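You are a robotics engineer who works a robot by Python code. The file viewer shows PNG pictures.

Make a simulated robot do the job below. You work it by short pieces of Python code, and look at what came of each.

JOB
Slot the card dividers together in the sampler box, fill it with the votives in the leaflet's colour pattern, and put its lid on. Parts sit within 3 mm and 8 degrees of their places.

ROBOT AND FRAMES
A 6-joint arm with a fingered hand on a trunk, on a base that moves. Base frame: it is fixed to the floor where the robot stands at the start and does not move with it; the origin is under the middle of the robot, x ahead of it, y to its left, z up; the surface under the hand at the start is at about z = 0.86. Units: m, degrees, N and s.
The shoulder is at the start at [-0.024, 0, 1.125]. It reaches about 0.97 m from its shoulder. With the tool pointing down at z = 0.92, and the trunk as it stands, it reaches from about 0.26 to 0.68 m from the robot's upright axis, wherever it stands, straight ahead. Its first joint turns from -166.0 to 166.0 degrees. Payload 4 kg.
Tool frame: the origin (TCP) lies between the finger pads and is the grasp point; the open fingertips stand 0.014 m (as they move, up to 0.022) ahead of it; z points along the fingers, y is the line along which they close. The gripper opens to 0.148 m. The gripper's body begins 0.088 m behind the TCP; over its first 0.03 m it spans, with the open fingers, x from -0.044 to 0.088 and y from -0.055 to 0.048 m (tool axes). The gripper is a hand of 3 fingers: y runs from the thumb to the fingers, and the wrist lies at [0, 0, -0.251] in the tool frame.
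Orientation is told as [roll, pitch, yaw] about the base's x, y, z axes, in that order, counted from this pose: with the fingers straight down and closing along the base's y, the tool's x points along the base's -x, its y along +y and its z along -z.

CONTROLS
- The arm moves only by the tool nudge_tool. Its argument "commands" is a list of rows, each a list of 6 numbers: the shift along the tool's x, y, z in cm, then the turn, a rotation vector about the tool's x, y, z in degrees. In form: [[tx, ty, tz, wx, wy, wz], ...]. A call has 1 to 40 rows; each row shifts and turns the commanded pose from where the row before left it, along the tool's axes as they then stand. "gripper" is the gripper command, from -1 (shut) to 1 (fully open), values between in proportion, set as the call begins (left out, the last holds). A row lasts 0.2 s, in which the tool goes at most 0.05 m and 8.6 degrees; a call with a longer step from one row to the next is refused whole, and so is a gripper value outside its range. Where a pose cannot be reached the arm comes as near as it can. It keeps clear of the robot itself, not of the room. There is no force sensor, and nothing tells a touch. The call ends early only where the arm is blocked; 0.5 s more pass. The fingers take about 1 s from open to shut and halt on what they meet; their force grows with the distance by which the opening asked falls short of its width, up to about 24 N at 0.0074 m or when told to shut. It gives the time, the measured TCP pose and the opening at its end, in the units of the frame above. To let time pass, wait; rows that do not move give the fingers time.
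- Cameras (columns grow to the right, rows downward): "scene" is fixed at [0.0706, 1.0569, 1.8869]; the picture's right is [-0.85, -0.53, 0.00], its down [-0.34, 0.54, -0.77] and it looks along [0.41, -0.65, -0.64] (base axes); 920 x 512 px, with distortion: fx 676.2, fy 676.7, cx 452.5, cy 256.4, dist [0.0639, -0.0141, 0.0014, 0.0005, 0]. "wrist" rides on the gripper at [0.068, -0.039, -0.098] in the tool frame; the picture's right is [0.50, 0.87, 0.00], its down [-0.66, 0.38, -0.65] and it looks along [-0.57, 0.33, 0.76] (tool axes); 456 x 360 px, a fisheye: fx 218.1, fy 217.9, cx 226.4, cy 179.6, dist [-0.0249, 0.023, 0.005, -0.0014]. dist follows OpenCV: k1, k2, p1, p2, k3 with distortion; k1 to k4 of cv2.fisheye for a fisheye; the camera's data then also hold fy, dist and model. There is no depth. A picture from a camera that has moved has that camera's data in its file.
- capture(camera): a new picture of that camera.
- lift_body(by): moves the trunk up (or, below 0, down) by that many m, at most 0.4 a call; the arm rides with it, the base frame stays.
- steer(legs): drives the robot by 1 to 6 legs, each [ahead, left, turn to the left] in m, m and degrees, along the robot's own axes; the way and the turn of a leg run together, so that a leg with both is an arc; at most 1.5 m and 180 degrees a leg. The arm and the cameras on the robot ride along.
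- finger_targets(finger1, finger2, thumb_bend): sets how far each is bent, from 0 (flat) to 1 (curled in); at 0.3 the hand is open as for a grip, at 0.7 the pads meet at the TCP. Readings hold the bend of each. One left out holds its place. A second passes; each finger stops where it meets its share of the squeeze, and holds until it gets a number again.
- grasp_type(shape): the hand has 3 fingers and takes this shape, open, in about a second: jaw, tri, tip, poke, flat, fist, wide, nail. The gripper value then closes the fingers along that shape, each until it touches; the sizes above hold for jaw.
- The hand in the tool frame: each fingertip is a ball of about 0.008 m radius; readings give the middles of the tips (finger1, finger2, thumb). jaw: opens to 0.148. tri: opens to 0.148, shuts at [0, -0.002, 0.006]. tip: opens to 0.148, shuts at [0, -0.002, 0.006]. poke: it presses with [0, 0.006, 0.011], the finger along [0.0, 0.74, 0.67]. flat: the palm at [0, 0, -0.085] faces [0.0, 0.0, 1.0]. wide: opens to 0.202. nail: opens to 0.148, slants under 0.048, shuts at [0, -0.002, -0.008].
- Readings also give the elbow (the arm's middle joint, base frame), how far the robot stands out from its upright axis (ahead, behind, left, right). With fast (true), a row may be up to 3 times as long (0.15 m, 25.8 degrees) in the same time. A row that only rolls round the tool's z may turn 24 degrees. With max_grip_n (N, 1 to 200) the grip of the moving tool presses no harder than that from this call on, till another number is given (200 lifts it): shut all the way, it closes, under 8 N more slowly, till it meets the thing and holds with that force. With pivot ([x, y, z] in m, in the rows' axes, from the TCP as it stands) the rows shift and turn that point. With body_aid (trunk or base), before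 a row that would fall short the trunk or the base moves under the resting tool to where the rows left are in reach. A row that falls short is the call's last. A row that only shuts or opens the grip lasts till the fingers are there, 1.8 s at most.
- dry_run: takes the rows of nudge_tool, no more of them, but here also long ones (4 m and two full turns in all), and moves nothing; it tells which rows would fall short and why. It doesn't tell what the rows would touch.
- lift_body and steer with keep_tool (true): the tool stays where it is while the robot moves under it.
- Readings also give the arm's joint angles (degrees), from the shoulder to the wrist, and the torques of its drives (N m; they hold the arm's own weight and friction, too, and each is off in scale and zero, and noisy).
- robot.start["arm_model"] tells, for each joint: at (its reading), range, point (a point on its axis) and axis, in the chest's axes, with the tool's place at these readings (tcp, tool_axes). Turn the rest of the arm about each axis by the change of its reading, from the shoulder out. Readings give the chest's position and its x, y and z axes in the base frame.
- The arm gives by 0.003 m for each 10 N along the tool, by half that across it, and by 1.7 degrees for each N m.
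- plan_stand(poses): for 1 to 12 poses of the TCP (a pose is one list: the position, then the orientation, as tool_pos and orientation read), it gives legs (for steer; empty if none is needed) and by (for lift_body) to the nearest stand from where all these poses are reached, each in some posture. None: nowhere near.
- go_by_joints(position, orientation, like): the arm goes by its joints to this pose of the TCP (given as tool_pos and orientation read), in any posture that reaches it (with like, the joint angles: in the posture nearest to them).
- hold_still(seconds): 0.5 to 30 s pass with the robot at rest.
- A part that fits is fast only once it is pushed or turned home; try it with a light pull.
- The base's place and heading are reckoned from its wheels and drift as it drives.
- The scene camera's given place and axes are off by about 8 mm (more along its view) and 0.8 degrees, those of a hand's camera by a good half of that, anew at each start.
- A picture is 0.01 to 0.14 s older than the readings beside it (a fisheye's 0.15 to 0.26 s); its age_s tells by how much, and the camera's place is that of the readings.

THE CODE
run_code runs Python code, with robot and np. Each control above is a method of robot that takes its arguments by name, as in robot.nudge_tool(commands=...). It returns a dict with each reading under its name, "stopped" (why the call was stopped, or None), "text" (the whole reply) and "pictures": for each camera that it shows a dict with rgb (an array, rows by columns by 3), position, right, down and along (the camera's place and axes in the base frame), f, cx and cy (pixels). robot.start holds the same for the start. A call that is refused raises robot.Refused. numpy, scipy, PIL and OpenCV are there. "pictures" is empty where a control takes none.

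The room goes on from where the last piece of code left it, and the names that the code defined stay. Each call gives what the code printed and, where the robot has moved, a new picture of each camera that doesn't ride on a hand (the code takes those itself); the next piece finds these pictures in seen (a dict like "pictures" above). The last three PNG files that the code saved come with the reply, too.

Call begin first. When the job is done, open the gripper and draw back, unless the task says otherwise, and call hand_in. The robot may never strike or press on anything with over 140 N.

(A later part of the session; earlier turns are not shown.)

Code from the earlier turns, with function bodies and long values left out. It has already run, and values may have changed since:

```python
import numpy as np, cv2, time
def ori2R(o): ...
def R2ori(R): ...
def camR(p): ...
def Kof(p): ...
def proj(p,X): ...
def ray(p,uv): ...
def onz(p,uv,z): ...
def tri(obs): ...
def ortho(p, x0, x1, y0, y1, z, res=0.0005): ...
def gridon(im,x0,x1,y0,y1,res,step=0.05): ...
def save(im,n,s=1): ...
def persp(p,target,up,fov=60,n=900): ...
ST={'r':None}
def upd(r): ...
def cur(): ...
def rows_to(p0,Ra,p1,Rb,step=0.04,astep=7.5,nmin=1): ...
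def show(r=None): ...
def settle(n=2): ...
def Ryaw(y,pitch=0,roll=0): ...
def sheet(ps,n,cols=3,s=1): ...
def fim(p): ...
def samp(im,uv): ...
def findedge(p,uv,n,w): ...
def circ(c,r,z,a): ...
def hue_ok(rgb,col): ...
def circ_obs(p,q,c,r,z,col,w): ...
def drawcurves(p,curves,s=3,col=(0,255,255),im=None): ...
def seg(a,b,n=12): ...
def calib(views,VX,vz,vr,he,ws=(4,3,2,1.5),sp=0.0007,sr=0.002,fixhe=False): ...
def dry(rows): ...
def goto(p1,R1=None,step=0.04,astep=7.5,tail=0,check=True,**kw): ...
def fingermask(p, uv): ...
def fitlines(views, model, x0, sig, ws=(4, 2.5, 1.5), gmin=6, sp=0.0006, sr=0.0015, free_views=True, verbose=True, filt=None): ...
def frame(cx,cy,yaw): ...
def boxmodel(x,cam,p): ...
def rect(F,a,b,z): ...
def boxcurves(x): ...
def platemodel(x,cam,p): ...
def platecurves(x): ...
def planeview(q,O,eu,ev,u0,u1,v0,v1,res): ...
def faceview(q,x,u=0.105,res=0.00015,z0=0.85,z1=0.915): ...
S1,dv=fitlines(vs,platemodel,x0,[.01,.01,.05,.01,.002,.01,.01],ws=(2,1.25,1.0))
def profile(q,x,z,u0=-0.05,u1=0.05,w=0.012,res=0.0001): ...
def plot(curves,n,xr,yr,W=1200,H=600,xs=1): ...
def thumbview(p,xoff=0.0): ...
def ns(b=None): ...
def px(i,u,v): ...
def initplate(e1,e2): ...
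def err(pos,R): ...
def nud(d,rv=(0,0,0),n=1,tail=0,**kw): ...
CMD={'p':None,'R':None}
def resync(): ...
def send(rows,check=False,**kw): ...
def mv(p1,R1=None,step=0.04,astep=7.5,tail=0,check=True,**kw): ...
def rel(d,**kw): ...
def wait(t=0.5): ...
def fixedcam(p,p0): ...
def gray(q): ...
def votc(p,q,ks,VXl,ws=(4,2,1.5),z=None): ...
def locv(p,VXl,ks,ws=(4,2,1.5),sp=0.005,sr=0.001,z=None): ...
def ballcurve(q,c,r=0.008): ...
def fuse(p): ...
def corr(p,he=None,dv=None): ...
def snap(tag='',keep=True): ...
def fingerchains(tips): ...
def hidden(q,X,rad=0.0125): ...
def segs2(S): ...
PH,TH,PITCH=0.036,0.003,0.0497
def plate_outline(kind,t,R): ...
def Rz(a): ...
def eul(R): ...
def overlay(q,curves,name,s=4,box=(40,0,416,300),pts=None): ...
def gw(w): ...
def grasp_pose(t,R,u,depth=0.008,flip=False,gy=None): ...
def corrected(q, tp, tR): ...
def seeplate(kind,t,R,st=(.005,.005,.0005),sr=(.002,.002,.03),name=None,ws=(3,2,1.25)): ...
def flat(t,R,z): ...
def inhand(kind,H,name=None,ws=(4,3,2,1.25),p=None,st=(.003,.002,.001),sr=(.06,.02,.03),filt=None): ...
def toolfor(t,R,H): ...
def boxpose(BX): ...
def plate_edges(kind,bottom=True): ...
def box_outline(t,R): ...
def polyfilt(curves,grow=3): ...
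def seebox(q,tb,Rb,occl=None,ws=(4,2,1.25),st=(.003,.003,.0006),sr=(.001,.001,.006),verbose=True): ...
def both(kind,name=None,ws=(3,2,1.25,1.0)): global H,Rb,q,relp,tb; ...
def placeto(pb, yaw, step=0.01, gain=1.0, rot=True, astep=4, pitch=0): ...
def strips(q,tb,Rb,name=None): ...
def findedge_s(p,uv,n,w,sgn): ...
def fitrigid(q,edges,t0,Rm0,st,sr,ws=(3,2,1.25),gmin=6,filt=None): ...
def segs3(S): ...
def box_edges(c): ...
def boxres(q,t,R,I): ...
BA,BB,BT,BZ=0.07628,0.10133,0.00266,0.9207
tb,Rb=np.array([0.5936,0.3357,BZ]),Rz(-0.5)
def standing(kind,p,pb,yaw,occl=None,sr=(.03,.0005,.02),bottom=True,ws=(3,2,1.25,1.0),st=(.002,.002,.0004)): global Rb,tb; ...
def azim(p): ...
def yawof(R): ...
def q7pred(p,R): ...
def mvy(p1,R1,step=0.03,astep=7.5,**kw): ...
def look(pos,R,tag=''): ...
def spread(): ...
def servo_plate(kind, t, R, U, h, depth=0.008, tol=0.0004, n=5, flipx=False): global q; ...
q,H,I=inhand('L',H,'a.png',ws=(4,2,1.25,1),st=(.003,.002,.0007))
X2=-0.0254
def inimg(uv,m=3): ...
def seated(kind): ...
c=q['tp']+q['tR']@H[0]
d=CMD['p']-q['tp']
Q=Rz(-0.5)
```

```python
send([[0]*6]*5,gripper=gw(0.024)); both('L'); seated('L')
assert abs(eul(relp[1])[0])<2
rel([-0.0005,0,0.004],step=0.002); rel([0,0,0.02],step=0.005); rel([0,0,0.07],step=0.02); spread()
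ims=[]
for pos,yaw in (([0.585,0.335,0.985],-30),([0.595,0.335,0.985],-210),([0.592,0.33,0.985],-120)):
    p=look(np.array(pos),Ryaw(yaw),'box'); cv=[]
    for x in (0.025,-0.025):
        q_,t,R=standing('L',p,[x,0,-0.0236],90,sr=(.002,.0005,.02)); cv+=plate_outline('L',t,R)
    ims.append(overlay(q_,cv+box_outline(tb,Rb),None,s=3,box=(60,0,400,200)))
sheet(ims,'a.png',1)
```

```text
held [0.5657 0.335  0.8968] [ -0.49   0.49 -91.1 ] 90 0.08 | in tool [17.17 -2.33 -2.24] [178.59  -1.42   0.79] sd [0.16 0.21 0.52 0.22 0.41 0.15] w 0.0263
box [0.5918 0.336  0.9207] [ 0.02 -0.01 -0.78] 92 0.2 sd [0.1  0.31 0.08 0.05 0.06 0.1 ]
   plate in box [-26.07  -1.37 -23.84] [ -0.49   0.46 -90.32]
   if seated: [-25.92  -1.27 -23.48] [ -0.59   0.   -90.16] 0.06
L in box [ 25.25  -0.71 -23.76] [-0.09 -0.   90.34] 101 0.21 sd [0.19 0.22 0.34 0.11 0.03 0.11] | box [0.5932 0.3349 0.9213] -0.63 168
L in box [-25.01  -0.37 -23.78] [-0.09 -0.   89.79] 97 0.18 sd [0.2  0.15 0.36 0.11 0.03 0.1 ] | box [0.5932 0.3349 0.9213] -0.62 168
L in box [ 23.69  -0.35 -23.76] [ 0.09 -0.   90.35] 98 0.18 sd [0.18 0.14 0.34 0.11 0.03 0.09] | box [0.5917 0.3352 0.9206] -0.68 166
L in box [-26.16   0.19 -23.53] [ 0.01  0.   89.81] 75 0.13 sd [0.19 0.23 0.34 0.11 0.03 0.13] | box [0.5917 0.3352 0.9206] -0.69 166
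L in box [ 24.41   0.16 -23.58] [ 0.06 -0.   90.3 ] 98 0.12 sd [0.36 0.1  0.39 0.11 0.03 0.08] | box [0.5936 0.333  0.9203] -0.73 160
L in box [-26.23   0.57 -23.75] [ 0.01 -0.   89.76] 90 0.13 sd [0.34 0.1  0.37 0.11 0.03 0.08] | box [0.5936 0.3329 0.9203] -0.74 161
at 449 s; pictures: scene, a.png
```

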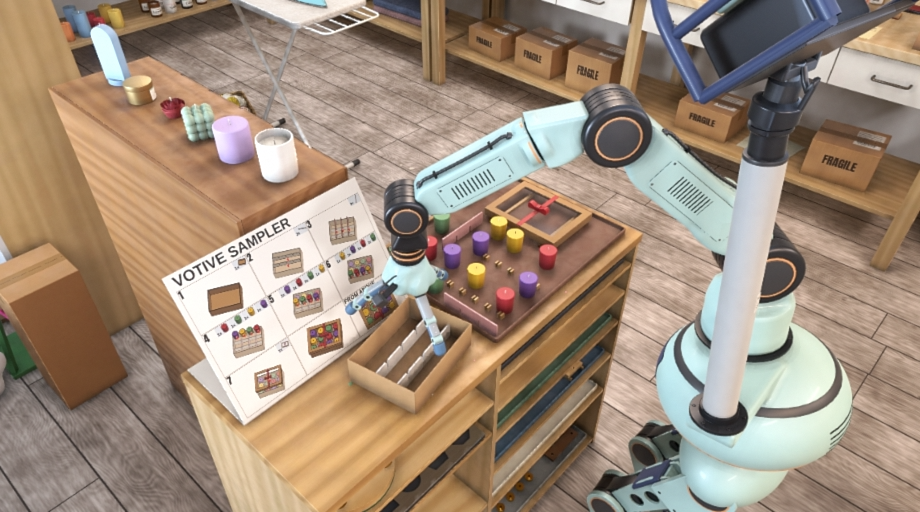

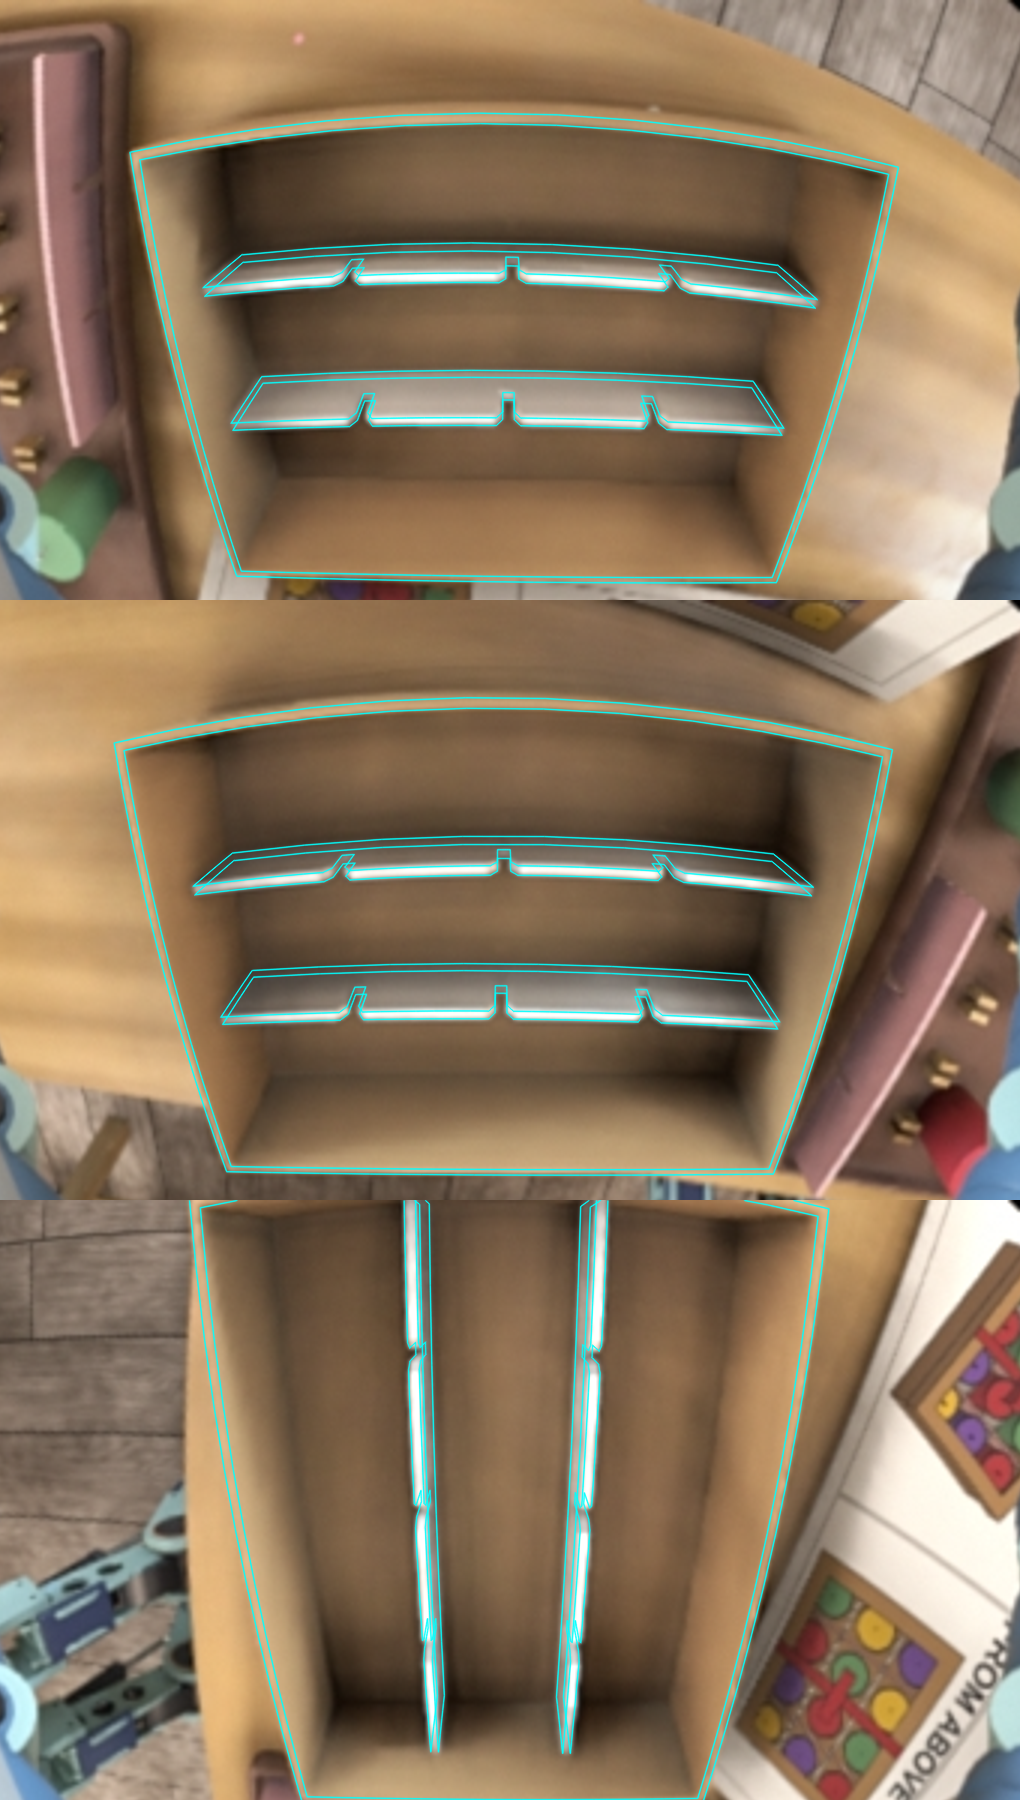

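```python
LD=[(np.array([0.02445,-0.0003,-0.0234]),90.33),(np.array([-0.0257,0.00015,-0.0234]),89.8)]
def approach_plate(kind,t,R,U,flip,depth=0.0075,w=0.022,via=None):
    gp,gR=grasp_pose(t,R,U,depth,flip); print('grasp',gp,R2ori(gR),q7pred(gp,gR))
    send([[0]*6],max_grip_n=24); upd(robot.grasp_type(shape='jaw')); send([[0]*6]*2,gripper=gw(w))
    if via is not None: mvy(via,gR)
    mvy(gp+[0,0,0.085],gR); mv(gp+[0,0,0.05],step=0.02); mv(gp+[0,0,0.027],step=0.008)
    Rp=R@Rz(180) if flip else R
    q,t,R,I=seeplate(kind,t,Rp,ws=(5,3,2,1.25,1),name='a.png'); return q,t,R
rel([0,0,0.02])
q,t,R=approach_plate('S',np.array([S1[0]+0.001,S1[1],0.9003]),Rz(np.degrees(S1[2])),0.0,True); show()
```

```text
grasp [0.5508 0.181  0.8988] [  0.      0.    -11.453] -59.86660150800611
plate [0.5493 0.1798 0.9005] [ -0.07   0.03 168.09] 71 0.19 | in tool [ 2.18 -0.27 24.74] [-179.93    0.04    0.51]
t 460.1 pos [0.5522, 0.1796, 0.9258] ori [0.1, -0.1, -11.5] w 0.0208 bend [0.64, 0.64, 0.64] q [-30.3, 28.1, 0.0, 104.5, -5.8, 40.9, -55.2]
at 460 s; pictures: scene, a.png
```

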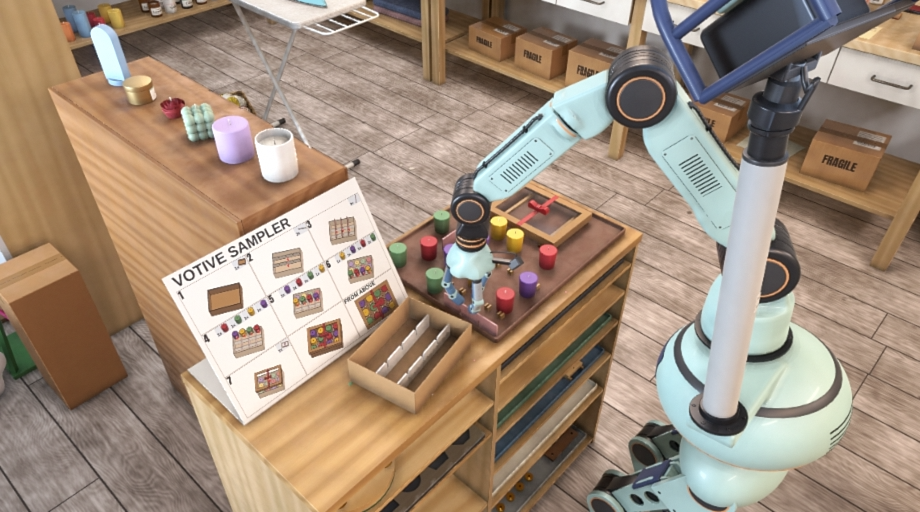

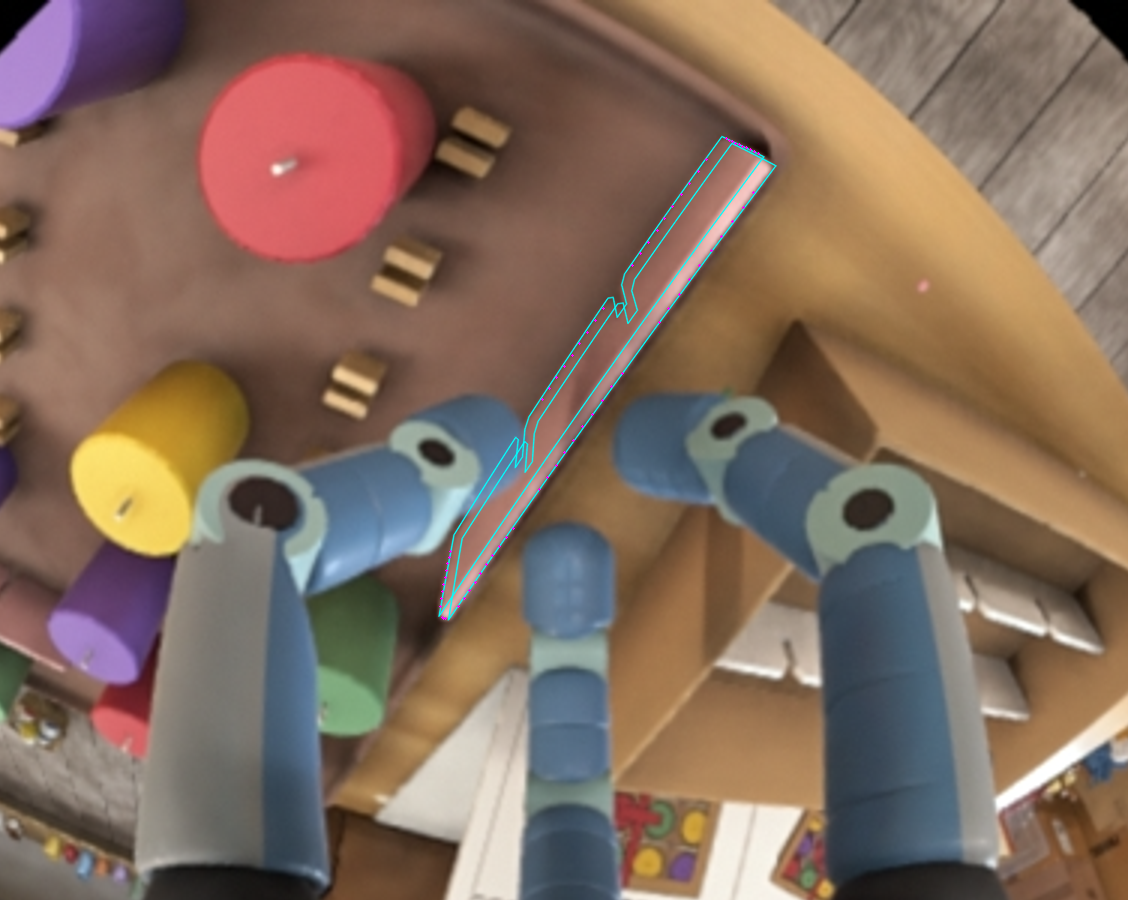

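```python
GY=-0.0027
def pick_plate(kind,t,R,U,depth=0.0075):
    global q,H
    t,R=servo_plate(kind,t,R,U,0.017,depth=depth,tol=0.0006)
    rel([0,0,-0.0165],step=0.003)
    t,R=servo_plate(kind,t,R,U,0.0,depth=depth,tol=0.0005)
    H=(q['tR'].T@(t-q['tp']),q['tR'].T@R)
    send([[0]*6]*8,gripper=-1,max_grip_n=7); q,H,I=inhand(kind,H,ws=(5,3,2,1.25,1),st=(.003,.002,.0007))
    rel([0,0,0.006],step=0.002); rel([0,0,0.045],step=0.008); q,H,I=inhand(kind,H,'a.png',ws=(4,2,1.25,1),st=(.003,.002,.0007)); show()
pick_plate('S',t,R,0.0)
```

```text
plate [0.5494 0.1799 0.9005] [ -0.07   0.03 168.09] 71 0.2 | in tool [ 2.15 -0.26 24.8 ] [-179.94    0.04    0.5 ]
plate [0.5487 0.1799 0.9006] [ -0.06   0.04 168.12] 73 0.29 | in tool [ 0.13 -2.12 17.9 ] [179.99   0.08   0.5 ]
plate [0.5491 0.1802 0.9001] [ -0.06   0.01 168.2 ] 69 0.27 | in tool [ 0.24 -2.25 15.51] [179.99   0.12   0.42]
plate [0.5491 0.18   0.9006] [ -0.07   0.05 168.2 ] 64 0.24 | in tool [ 0.62 -2.32 -1.36] [179.92   0.03   0.44]
held [0.5487 0.1799 0.9008] [ -2.89   0.29 168.56] 56 0.12 | in tool [ 0.94 -2.51 -1.51] [177.09  -0.21   0.08] sd [0.26 0.24 0.53 0.3  0.53 0.19] w 0.002
held [0.548  0.1795 0.9508] [ -1.67   0.36 169.52] 52 0.14 | in tool [ 0.82 -2.31 -1.55] [178.41  -0.26  -0.89] sd [0.24 0.2  0.53 0.33 0.5  0.17] w 0.0017
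t 470.8 pos [0.5496, 0.1815, 0.9497] ori [0.1, -0.1, -11.4] w 0.0017 bend [0.7, 0.7, 0.69] q [-30.8, 25.6, 0.0, 104.0, -5.6, 43.9, -55.1]
at 471 s; pictures: scene, a.png
```

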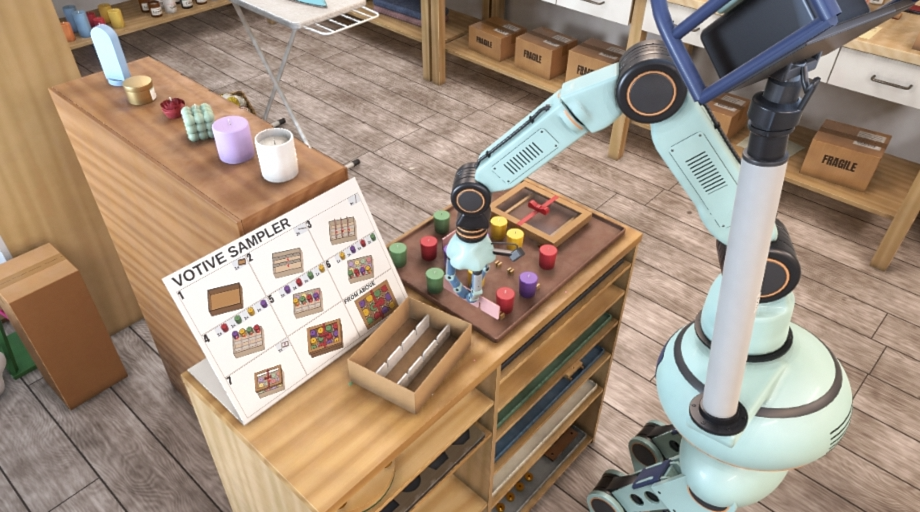

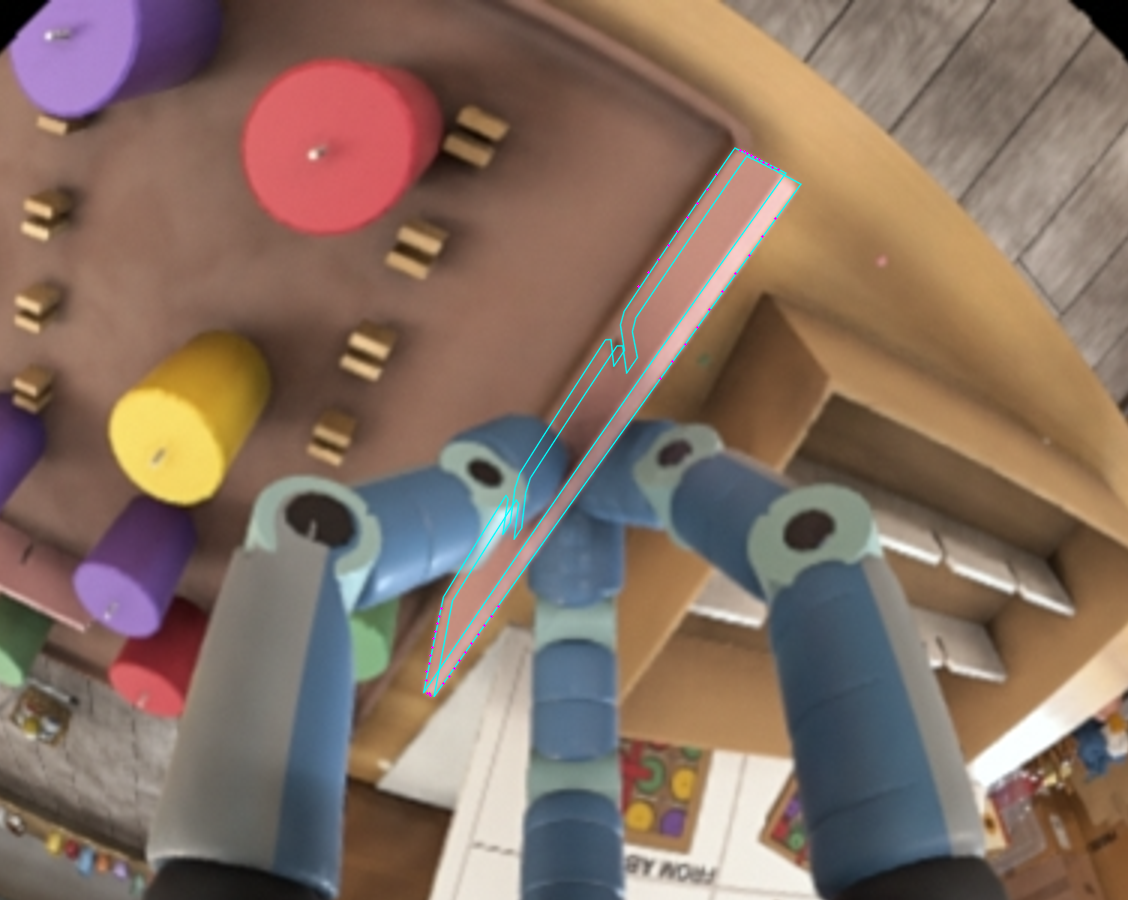

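```python
def longs(verbose=True,sr=(.03,.0005,.01)):
    po=plate_outline('S',q['tp']+q['tR']@H[0],q['tR']@H[1]); out=[]
    for pb,yaw in LD:
        t,R,I=fitrigid(q,plate_edges('L'),tb+Rb@pb,Rb@Rz(yaw),[.002,.002,.0003],sr,ws=(3,2,1.25,1),filt=polyfilt(po))
        out.append((t,R))
        if verbose: print('      long',(Rb.T@(t-tb)*1000).round(2),eul(Rb.T@R).round(2),I['n'],I['sd'][:2],end='')
    if verbose: print()
    return out
def bothS(name=None,ws=(3,2,1.25,1.0)):
    both('S',None,ws); o=longs(); b=relp[0]+relp[1]@[0,0,-PH]; print('   foot',(b*1000).round(2))
    if name: overlay(q,plate_outline('S',q['tp']+q['tR']@H[0],q['tR']@H[1])+box_outline(tb,Rb)+sum([plate_outline('L',*a) for a in o],[]),name,s=3,box=(0,0,456,310))
rel([0,0,0.045],step=0.02)
tb=np.array([0.5925,0.3348,BZ]); Rb=Rz(-0.7)
tp,tR=toolfor(tb+Rb@[0,0,0.07],Rb@Rz(194),H); print(tp,R2ori(tR),q7pred(tp,tR))
mv(tp,tR,step=0.025); bothS(ws=(4,3,2,1.25,1))
placeto([-0.0003,0,0.046],194,step=0.008); bothS('a.png')
```

```text
[0.5928 0.3372 0.9891] [-1.5903  0.24   12.4031] -70.85257945554822
held [0.592  0.3339 0.9888] [   0.22   -0.72 -166.63] 53 0.13 | in tool [ 0.71 -2.29 -1.51] [178.53   0.42  -0.79] sd [0.22 0.24 0.57 0.31 0.54 0.19] w 0.0012
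box [0.5925 0.3345 0.9207] [-0.   -0.01 -0.73] 100 0.22 sd [0.12 0.12 0.21 0.06 0.06 0.1 ]
   plate in box [-0.5  -0.66 68.15] [   0.22   -0.73 -165.89]
      long [ 24.91  -0.69 -23.36] [-0.61  0.   90.52] 66 [0.21 0.25]      long [-25.16  -0.35 -23.42] [ 0.09  0.   90.05] 92 [0.19 0.12]
   foot [-0.91 -0.9  32.15]
held [0.5923 0.335  0.9669] [  -0.04   -0.12 -167.13] 53 0.15 | in tool [ 0.54 -2.31 -1.53] [178.57   0.67  -0.85] sd [0.2  0.23 0.53 0.3  0.48 0.18] w 0.0012
box [0.5924 0.335  0.921 ] [ 0.01  0.   -0.93] 102 0.19 sd [0.1  0.12 0.17 0.05 0.06 0.1 ]
   plate in box [-0.1  -0.02 45.9 ] [  -0.03   -0.11 -166.21]
      long [ 24.87  -0.75 -23.34] [-0.8   0.   90.39] 63 [0.2  0.27]      long [-25.18  -0.3  -23.35] [-0.03  0.   89.95] 93 [0.17 0.12]
   foot [-0.17 -0.02  9.9 ]
at 476 s; pictures: scene, a.png
```

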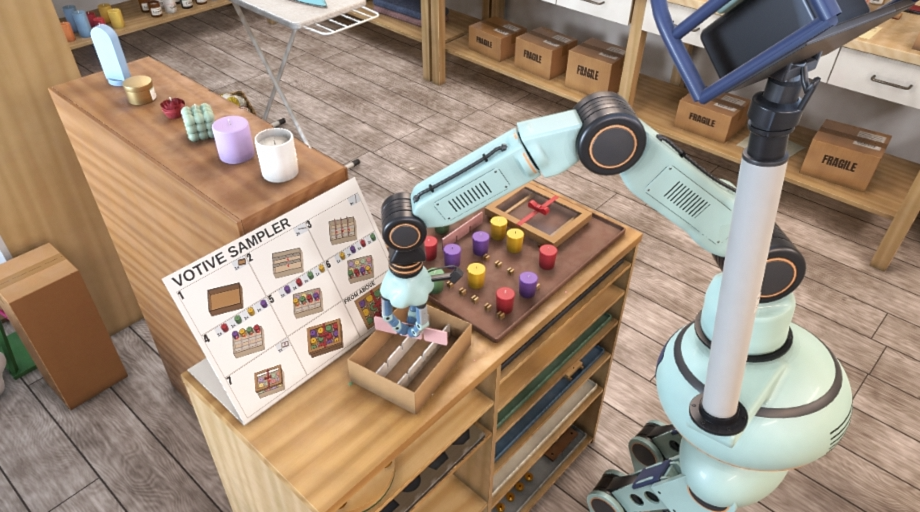

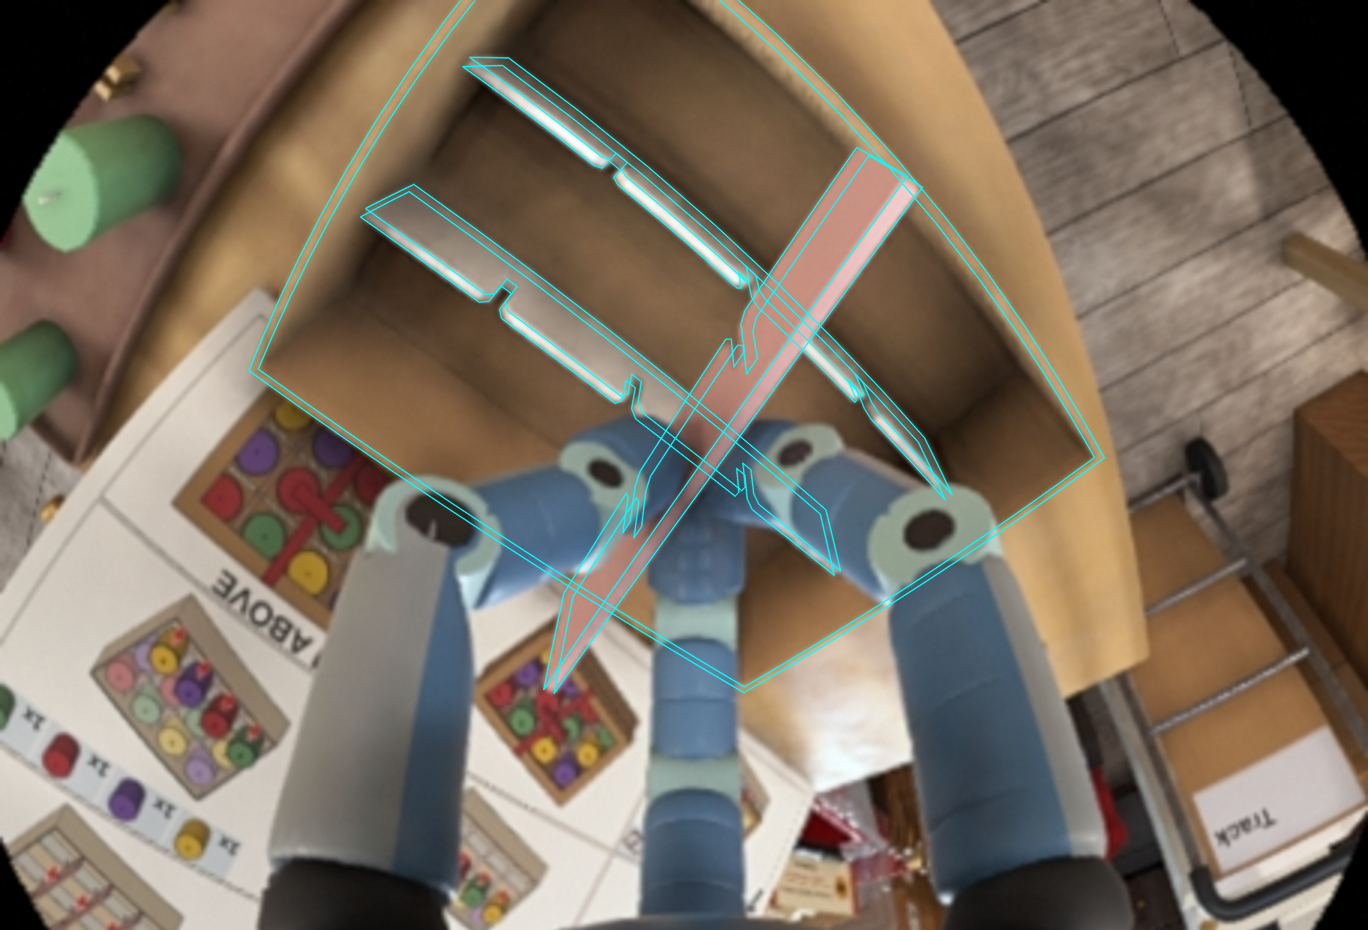

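```python
placeto([-0.0003,-0.0003,0.029],194,step=0.004,rot=False,gain=0.5); bothS()
placeto([-0.0003,-0.0003,0.021],180.3,step=0.003,astep=2.5); bothS('a.png')
```

```text
held [0.5922 0.3338 0.9509] [   0.01    0.2  -167.62] 52 0.09 | in tool [ 0.64 -2.65 -1.87] [178.59   0.39  -0.3 ] sd [0.24 0.25 0.64 0.3  0.55 0.18] w 0.0013
box [0.5925 0.335  0.921 ] [ 0.01 -0.   -0.93] 108 0.25 sd [0.09 0.12 0.15 0.05 0.06 0.1 ]
   plate in box [-0.21 -1.17 29.94] [   0.02    0.19 -166.7 ]
      long [ 24.85  -0.75 -23.32] [-1.04  0.   90.47] 61 [0.18 0.29]      long [-25.18  -0.29 -23.42] [-0.19  0.   90.  ] 80 [0.16 0.13]
   foot [-0.09 -1.16 -6.06]
held [0.5936 0.3347 0.9417] [ -0.11  -0.59 179.81] 60 0.1 | in tool [ 0.43 -2.72 -1.68] [178.48   1.12  -0.54] sd [0.17 0.21 0.51 0.29 0.44 0.16] w 0.0013
box [0.5931 0.3347 0.9219] [ 0.01  0.   -0.94] 96 0.29 sd [0.1  0.13 0.16 0.06 0.05 0.11]
   plate in box [ 0.51  0.05 19.76] [  -0.09   -0.59 -179.25]
      long [ 24.78  -0.91 -23.38] [-1.28  0.   90.48] 56 [0.21 0.36]      long [-25.27  -0.58 -23.27] [-0.5   0.   90.03] 94 [0.2  0.11]
   foot [  0.14   0.11 -16.24]
at 480 s; pictures: scene, a.png
```

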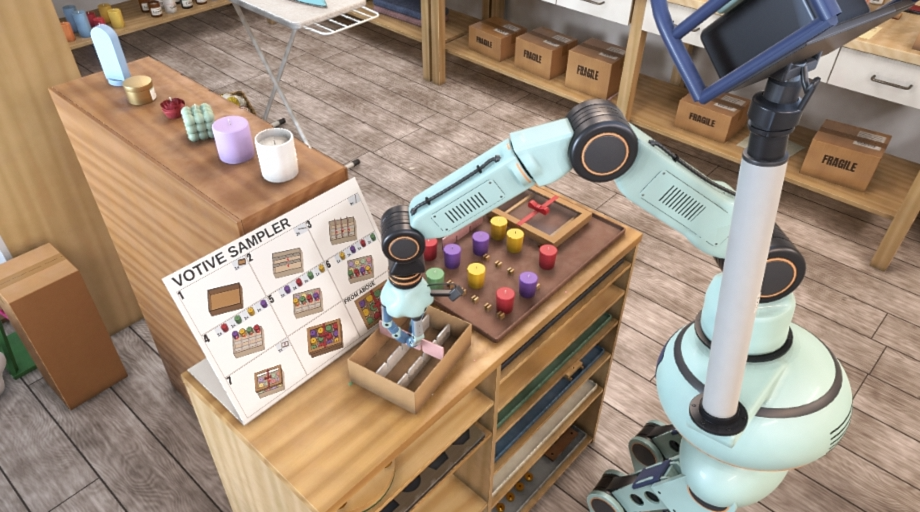

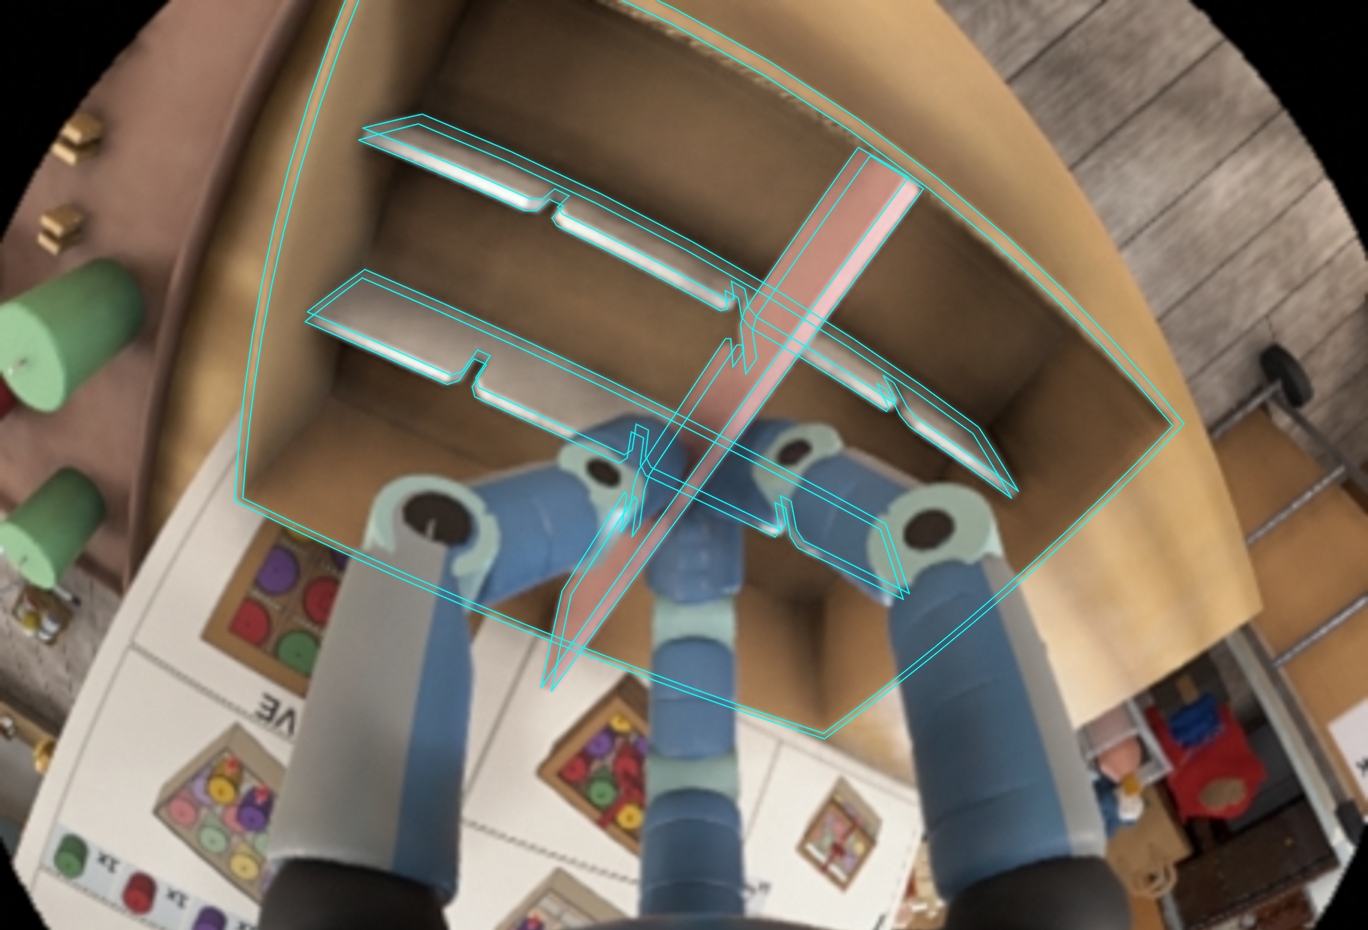

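```python
placeto([-0.0002,-0.0006,0.0155],180.0,step=0.0015,pitch=-0.3); bothS()
placeto([-0.0002,-0.0006,0.004],180.0,step=0.0015,rot=False,gain=0.5); bothS('a.png'); print(q['tp'],CMD['p'])
```

```text
held [0.5928 0.3347 0.9387] [ -0.05  -0.17 179.16] 60 0.13 | in tool [ 0.34 -2.65 -1.56] [178.55   0.8   -0.38] sd [0.16 0.22 0.55 0.3  0.46 0.17] w 0.0013
box [0.5929 0.3355 0.9224] [ 0.01 -0.01 -0.96] 95 0.25 sd [0.09 0.13 0.16 0.06 0.05 0.11]
   plate in box [-0.16 -0.87 16.31] [  -0.04   -0.17 -179.88]
      long [ 24.92  -0.95 -23.35] [-1.36  0.   90.45] 52 [0.21 0.38]      long [-25.26  -0.66 -23.24] [-0.68  0.   90.02] 94 [0.19 0.11]
   foot [ -0.27  -0.84 -19.69]
held [0.5929 0.3326 0.9246] [ -0.8    1.01 179.71] 53 0.11 | in tool [ 0.39 -2.97 -1.98] [177.79  -0.42  -0.86] sd [0.2  0.24 0.64 0.29 0.58 0.18] w 0.0019
box [0.5929 0.3332 0.9212] [ 0.01 -0.01 -1.14] 93 0.27 sd [0.1  0.13 0.13 0.05 0.05 0.11]
   plate in box [-0.04 -0.61  3.45] [  -0.78    1.   -179.15]
      long [ 24.85  -0.75 -23.37] [-1.48  0.01 90.64] 50 [0.19 0.44]      long [-24.87  -0.94 -23.28] [-0.03  0.   90.26] 82 [0.19 0.13]
   foot [  0.58  -0.11 -32.54]
[0.5934 0.3355 0.9226] [0.5928 0.338  0.9245]
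at 484 s; pictures: scene, a.png
```

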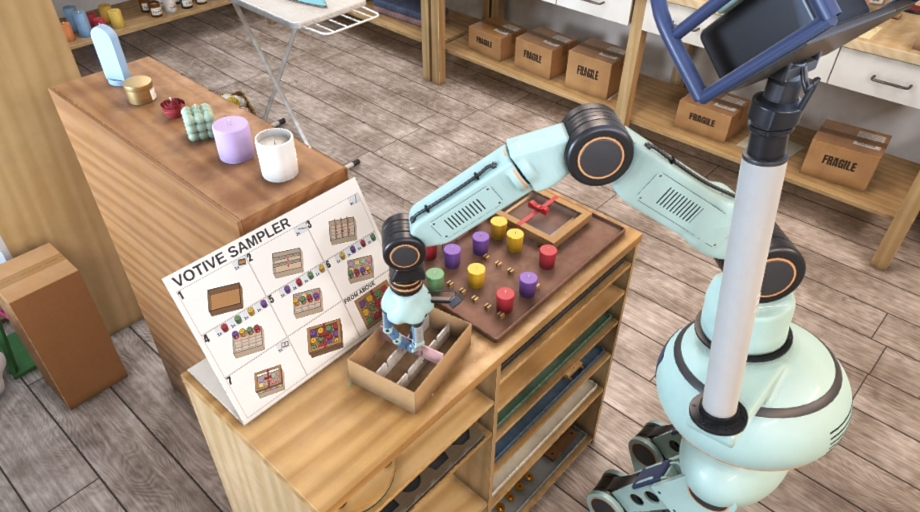

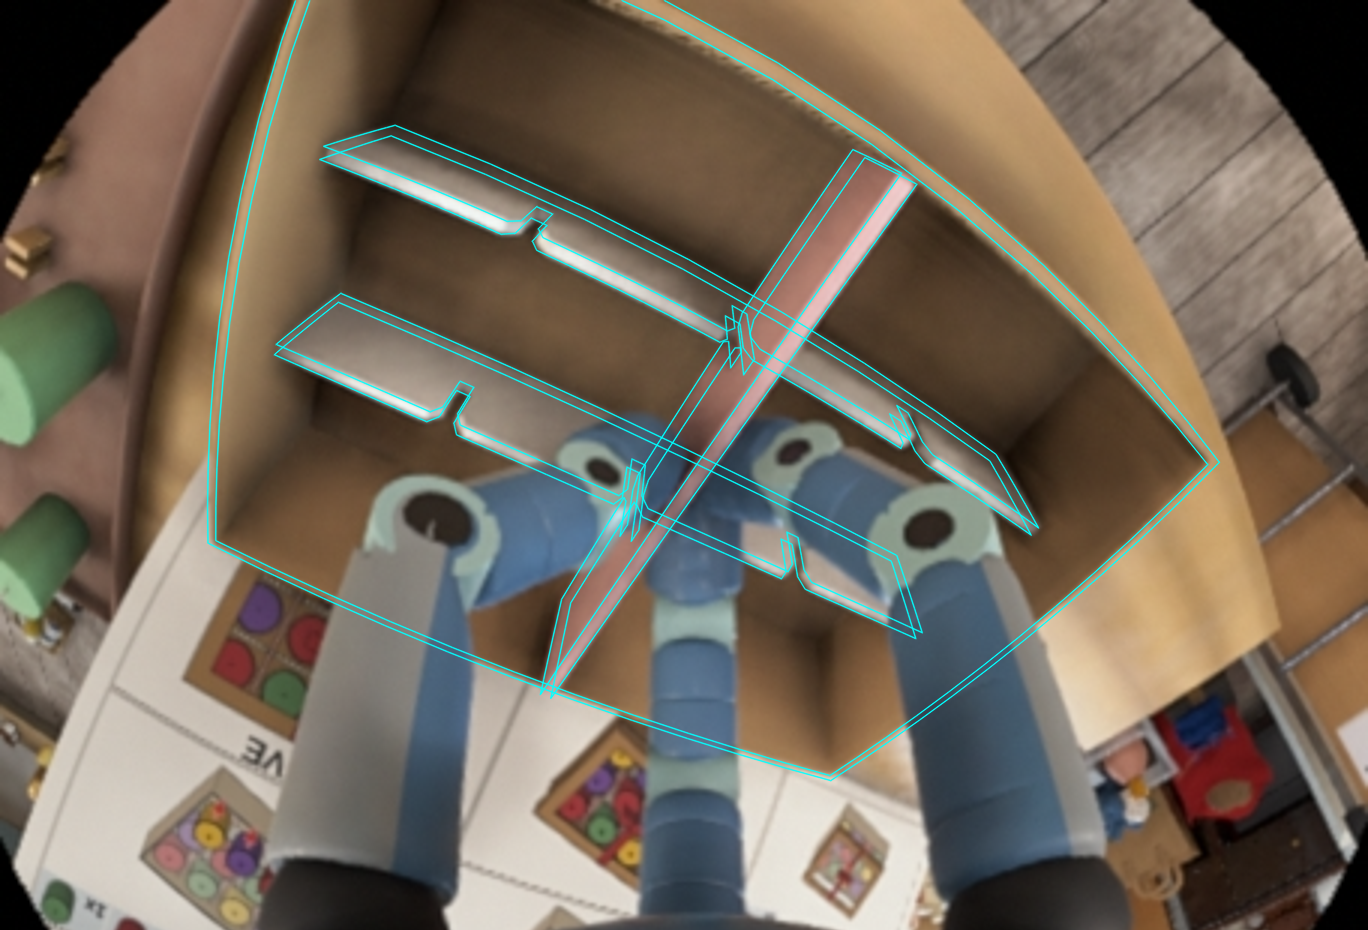

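```python
rel([0,0,-0.012],step=0.0015); bothS(); print(q['tp'],CMD['p'],ST['r']['joint torques'])
assert relp[0][2]<-0.006
rel([0,0,-0.010],step=0.0015); bothS('a.png'); print(q['tp'],CMD['p'],ST['r']['joint torques'])
```

```text
held [0.5909 0.3335 0.9121] [ -0.64   1.08 179.38] 51 0.13 | in tool [ 1.81 -2.91 -1.89] [177.9   -0.48  -0.6 ] sd [0.33 0.23 0.59 0.31 0.59 0.2 ] w 0.0019
box [0.5924 0.3352 0.9209] [ 0.01 -0.02 -1.  ] 93 0.29 sd [0.08 0.14 0.12 0.05 0.05 0.11]
   plate in box [-1.51 -1.7  -8.79] [  -0.63    1.07 -179.62]
      long [ 25.28  -1.04 -23.36] [-0.8   0.   90.56] 56 [0.16 0.27]      long [-24.86  -0.96 -23.3 ] [-0.14  0.   90.12] 79 [0.19 0.14]
   foot [ -0.84  -1.3  -44.79]
[0.5928 0.3363 0.9102] [0.5928 0.338  0.9125] [-2.43, -22.55, -1.11, -6.21, -0.11, -0.02, 0.07]
held [0.5912 0.333  0.9028] [ -0.69   1.38 179.15] 50 0.19 | in tool [ 1.91 -2.85 -1.82] [177.89  -0.71  -0.35] sd [0.31 0.23 0.57 0.31 0.57 0.19] w 0.0019
box [0.5928 0.3341 0.9214] [ 0.01 -0.02 -1.  ] 94 0.27 sd [0.08 0.14 0.11 0.05 0.05 0.11]
   plate in box [ -1.62  -1.13 -18.6 ] [  -0.67    1.36 -179.85]
      long [ 25.22  -1.46 -23.31] [-1.9   0.   90.52] 50 [0.17 0.26]      long [-25.    -2.03 -23.18] [-0.96  0.   90.1 ] 77 [0.19 0.15]
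   foot [ -0.77  -0.7  -54.59]
[0.5932 0.3357 0.901 ] [0.5928 0.338  0.9025] [-2.07, -22.77, -1.12, -6.47, -0.15, -0.01, 0.13]
at 488 s; pictures: scene, a.png
```

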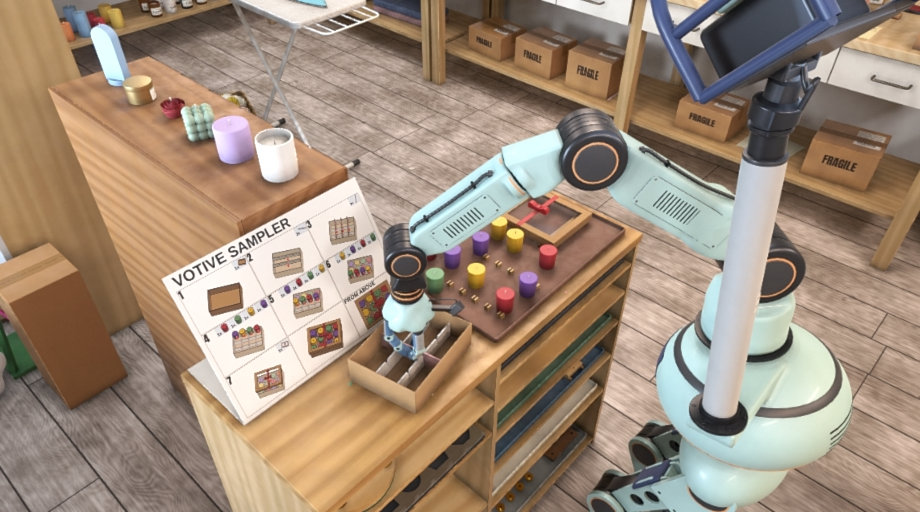

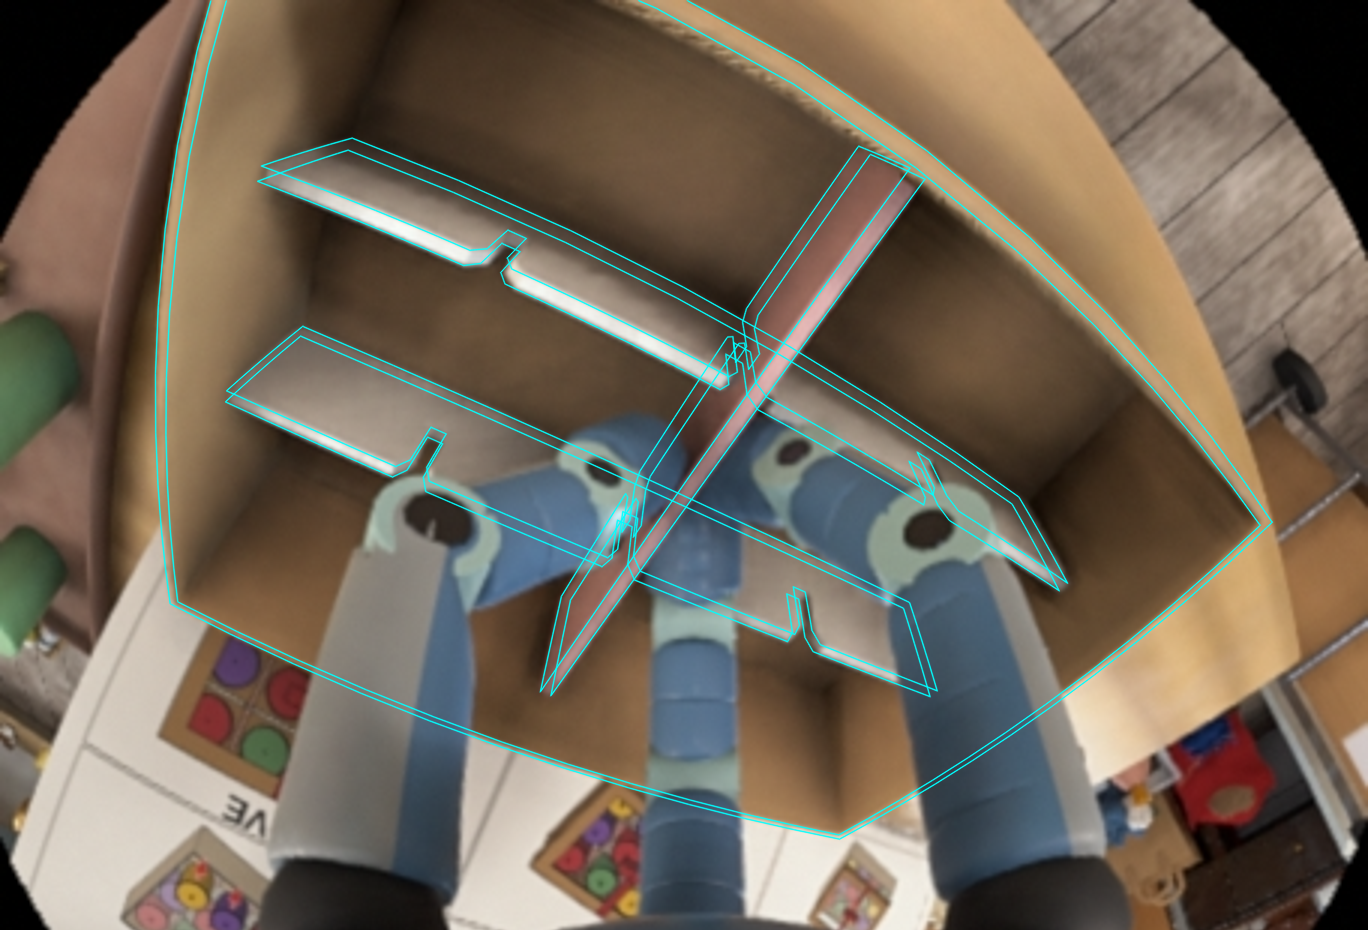

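```python
rel([0,0.0006,-0.0056],step=0.0015); bothS(); print(q['tp'],CMD['p'],ST['r']['joint torques'])
def release_S():
    send([[0]*6]*3,gripper=-1,max_grip_n=3)
    r=upd(robot.finger_targets(finger1=0.675,finger2=0.675,thumb_bend=0.63)); print(r['fingertips'],r['bend'])
release_S(); bothS('a.png')
```

```text
held [0.5914 0.3331 0.8994] [ -0.13   0.8  179.36] 47 0.1 | in tool [ 2.18 -2.71 -1.53] [178.59  -0.14  -0.56] sd [0.28 0.23 0.58 0.32 0.57 0.19] w 0.0013
box [0.5931 0.3335 0.9216] [ 0.01 -0.02 -0.85] 90 0.25 sd [0.08 0.15 0.1  0.05 0.05 0.11]
   plate in box [ -1.62  -0.37 -22.14] [  -0.12    0.78 -179.79]
      long [ 26.4   -1.13 -23.31] [ 0.95  0.   90.2 ] 34 [0.25 0.29]      long [-25.03  -1.71 -23.25] [-1.21  0.   90.01] 69 [0.23 0.15]
   foot [ -1.12  -0.29 -58.14]
[0.5937 0.3358 0.8979] [0.5928 0.3386 0.8969] [-1.76, -20.31, -1.01, -5.31, -0.09, -0.07, 0.17]
[[0.007, 0.0044, 0.0046], [-0.0075, 0.0056, 0.005], [0.0, -0.0168, 0.0078]] [0.7, 0.7, 0.66]
held [0.5911 0.3324 0.899 ] [ -1.37   0.59 178.56] 50 0.08 | in tool [ 2.29 -3.28 -1.36] [177.36   0.03   0.24] sd [0.31 0.24 0.57 0.29 0.57 0.19] w 0.0113
box [0.5929 0.3333 0.9215] [ 0.01 -0.02 -0.83] 93 0.26 sd [0.07 0.15 0.11 0.05 0.05 0.11]
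   plate in box [ -1.79  -0.97 -22.54] [ -1.35   0.57 179.39]
      long [ 27.34  -1.79 -23.33] [ 2.77  0.02 89.52] 41 [0.24 0.28]      long [-25.86  -1.92 -23.17] [-2.69  0.01 90.04] 72 [0.19 0.16]
   foot [ -1.42  -0.12 -58.53]
at 492 s; pictures: scene, a.png
```

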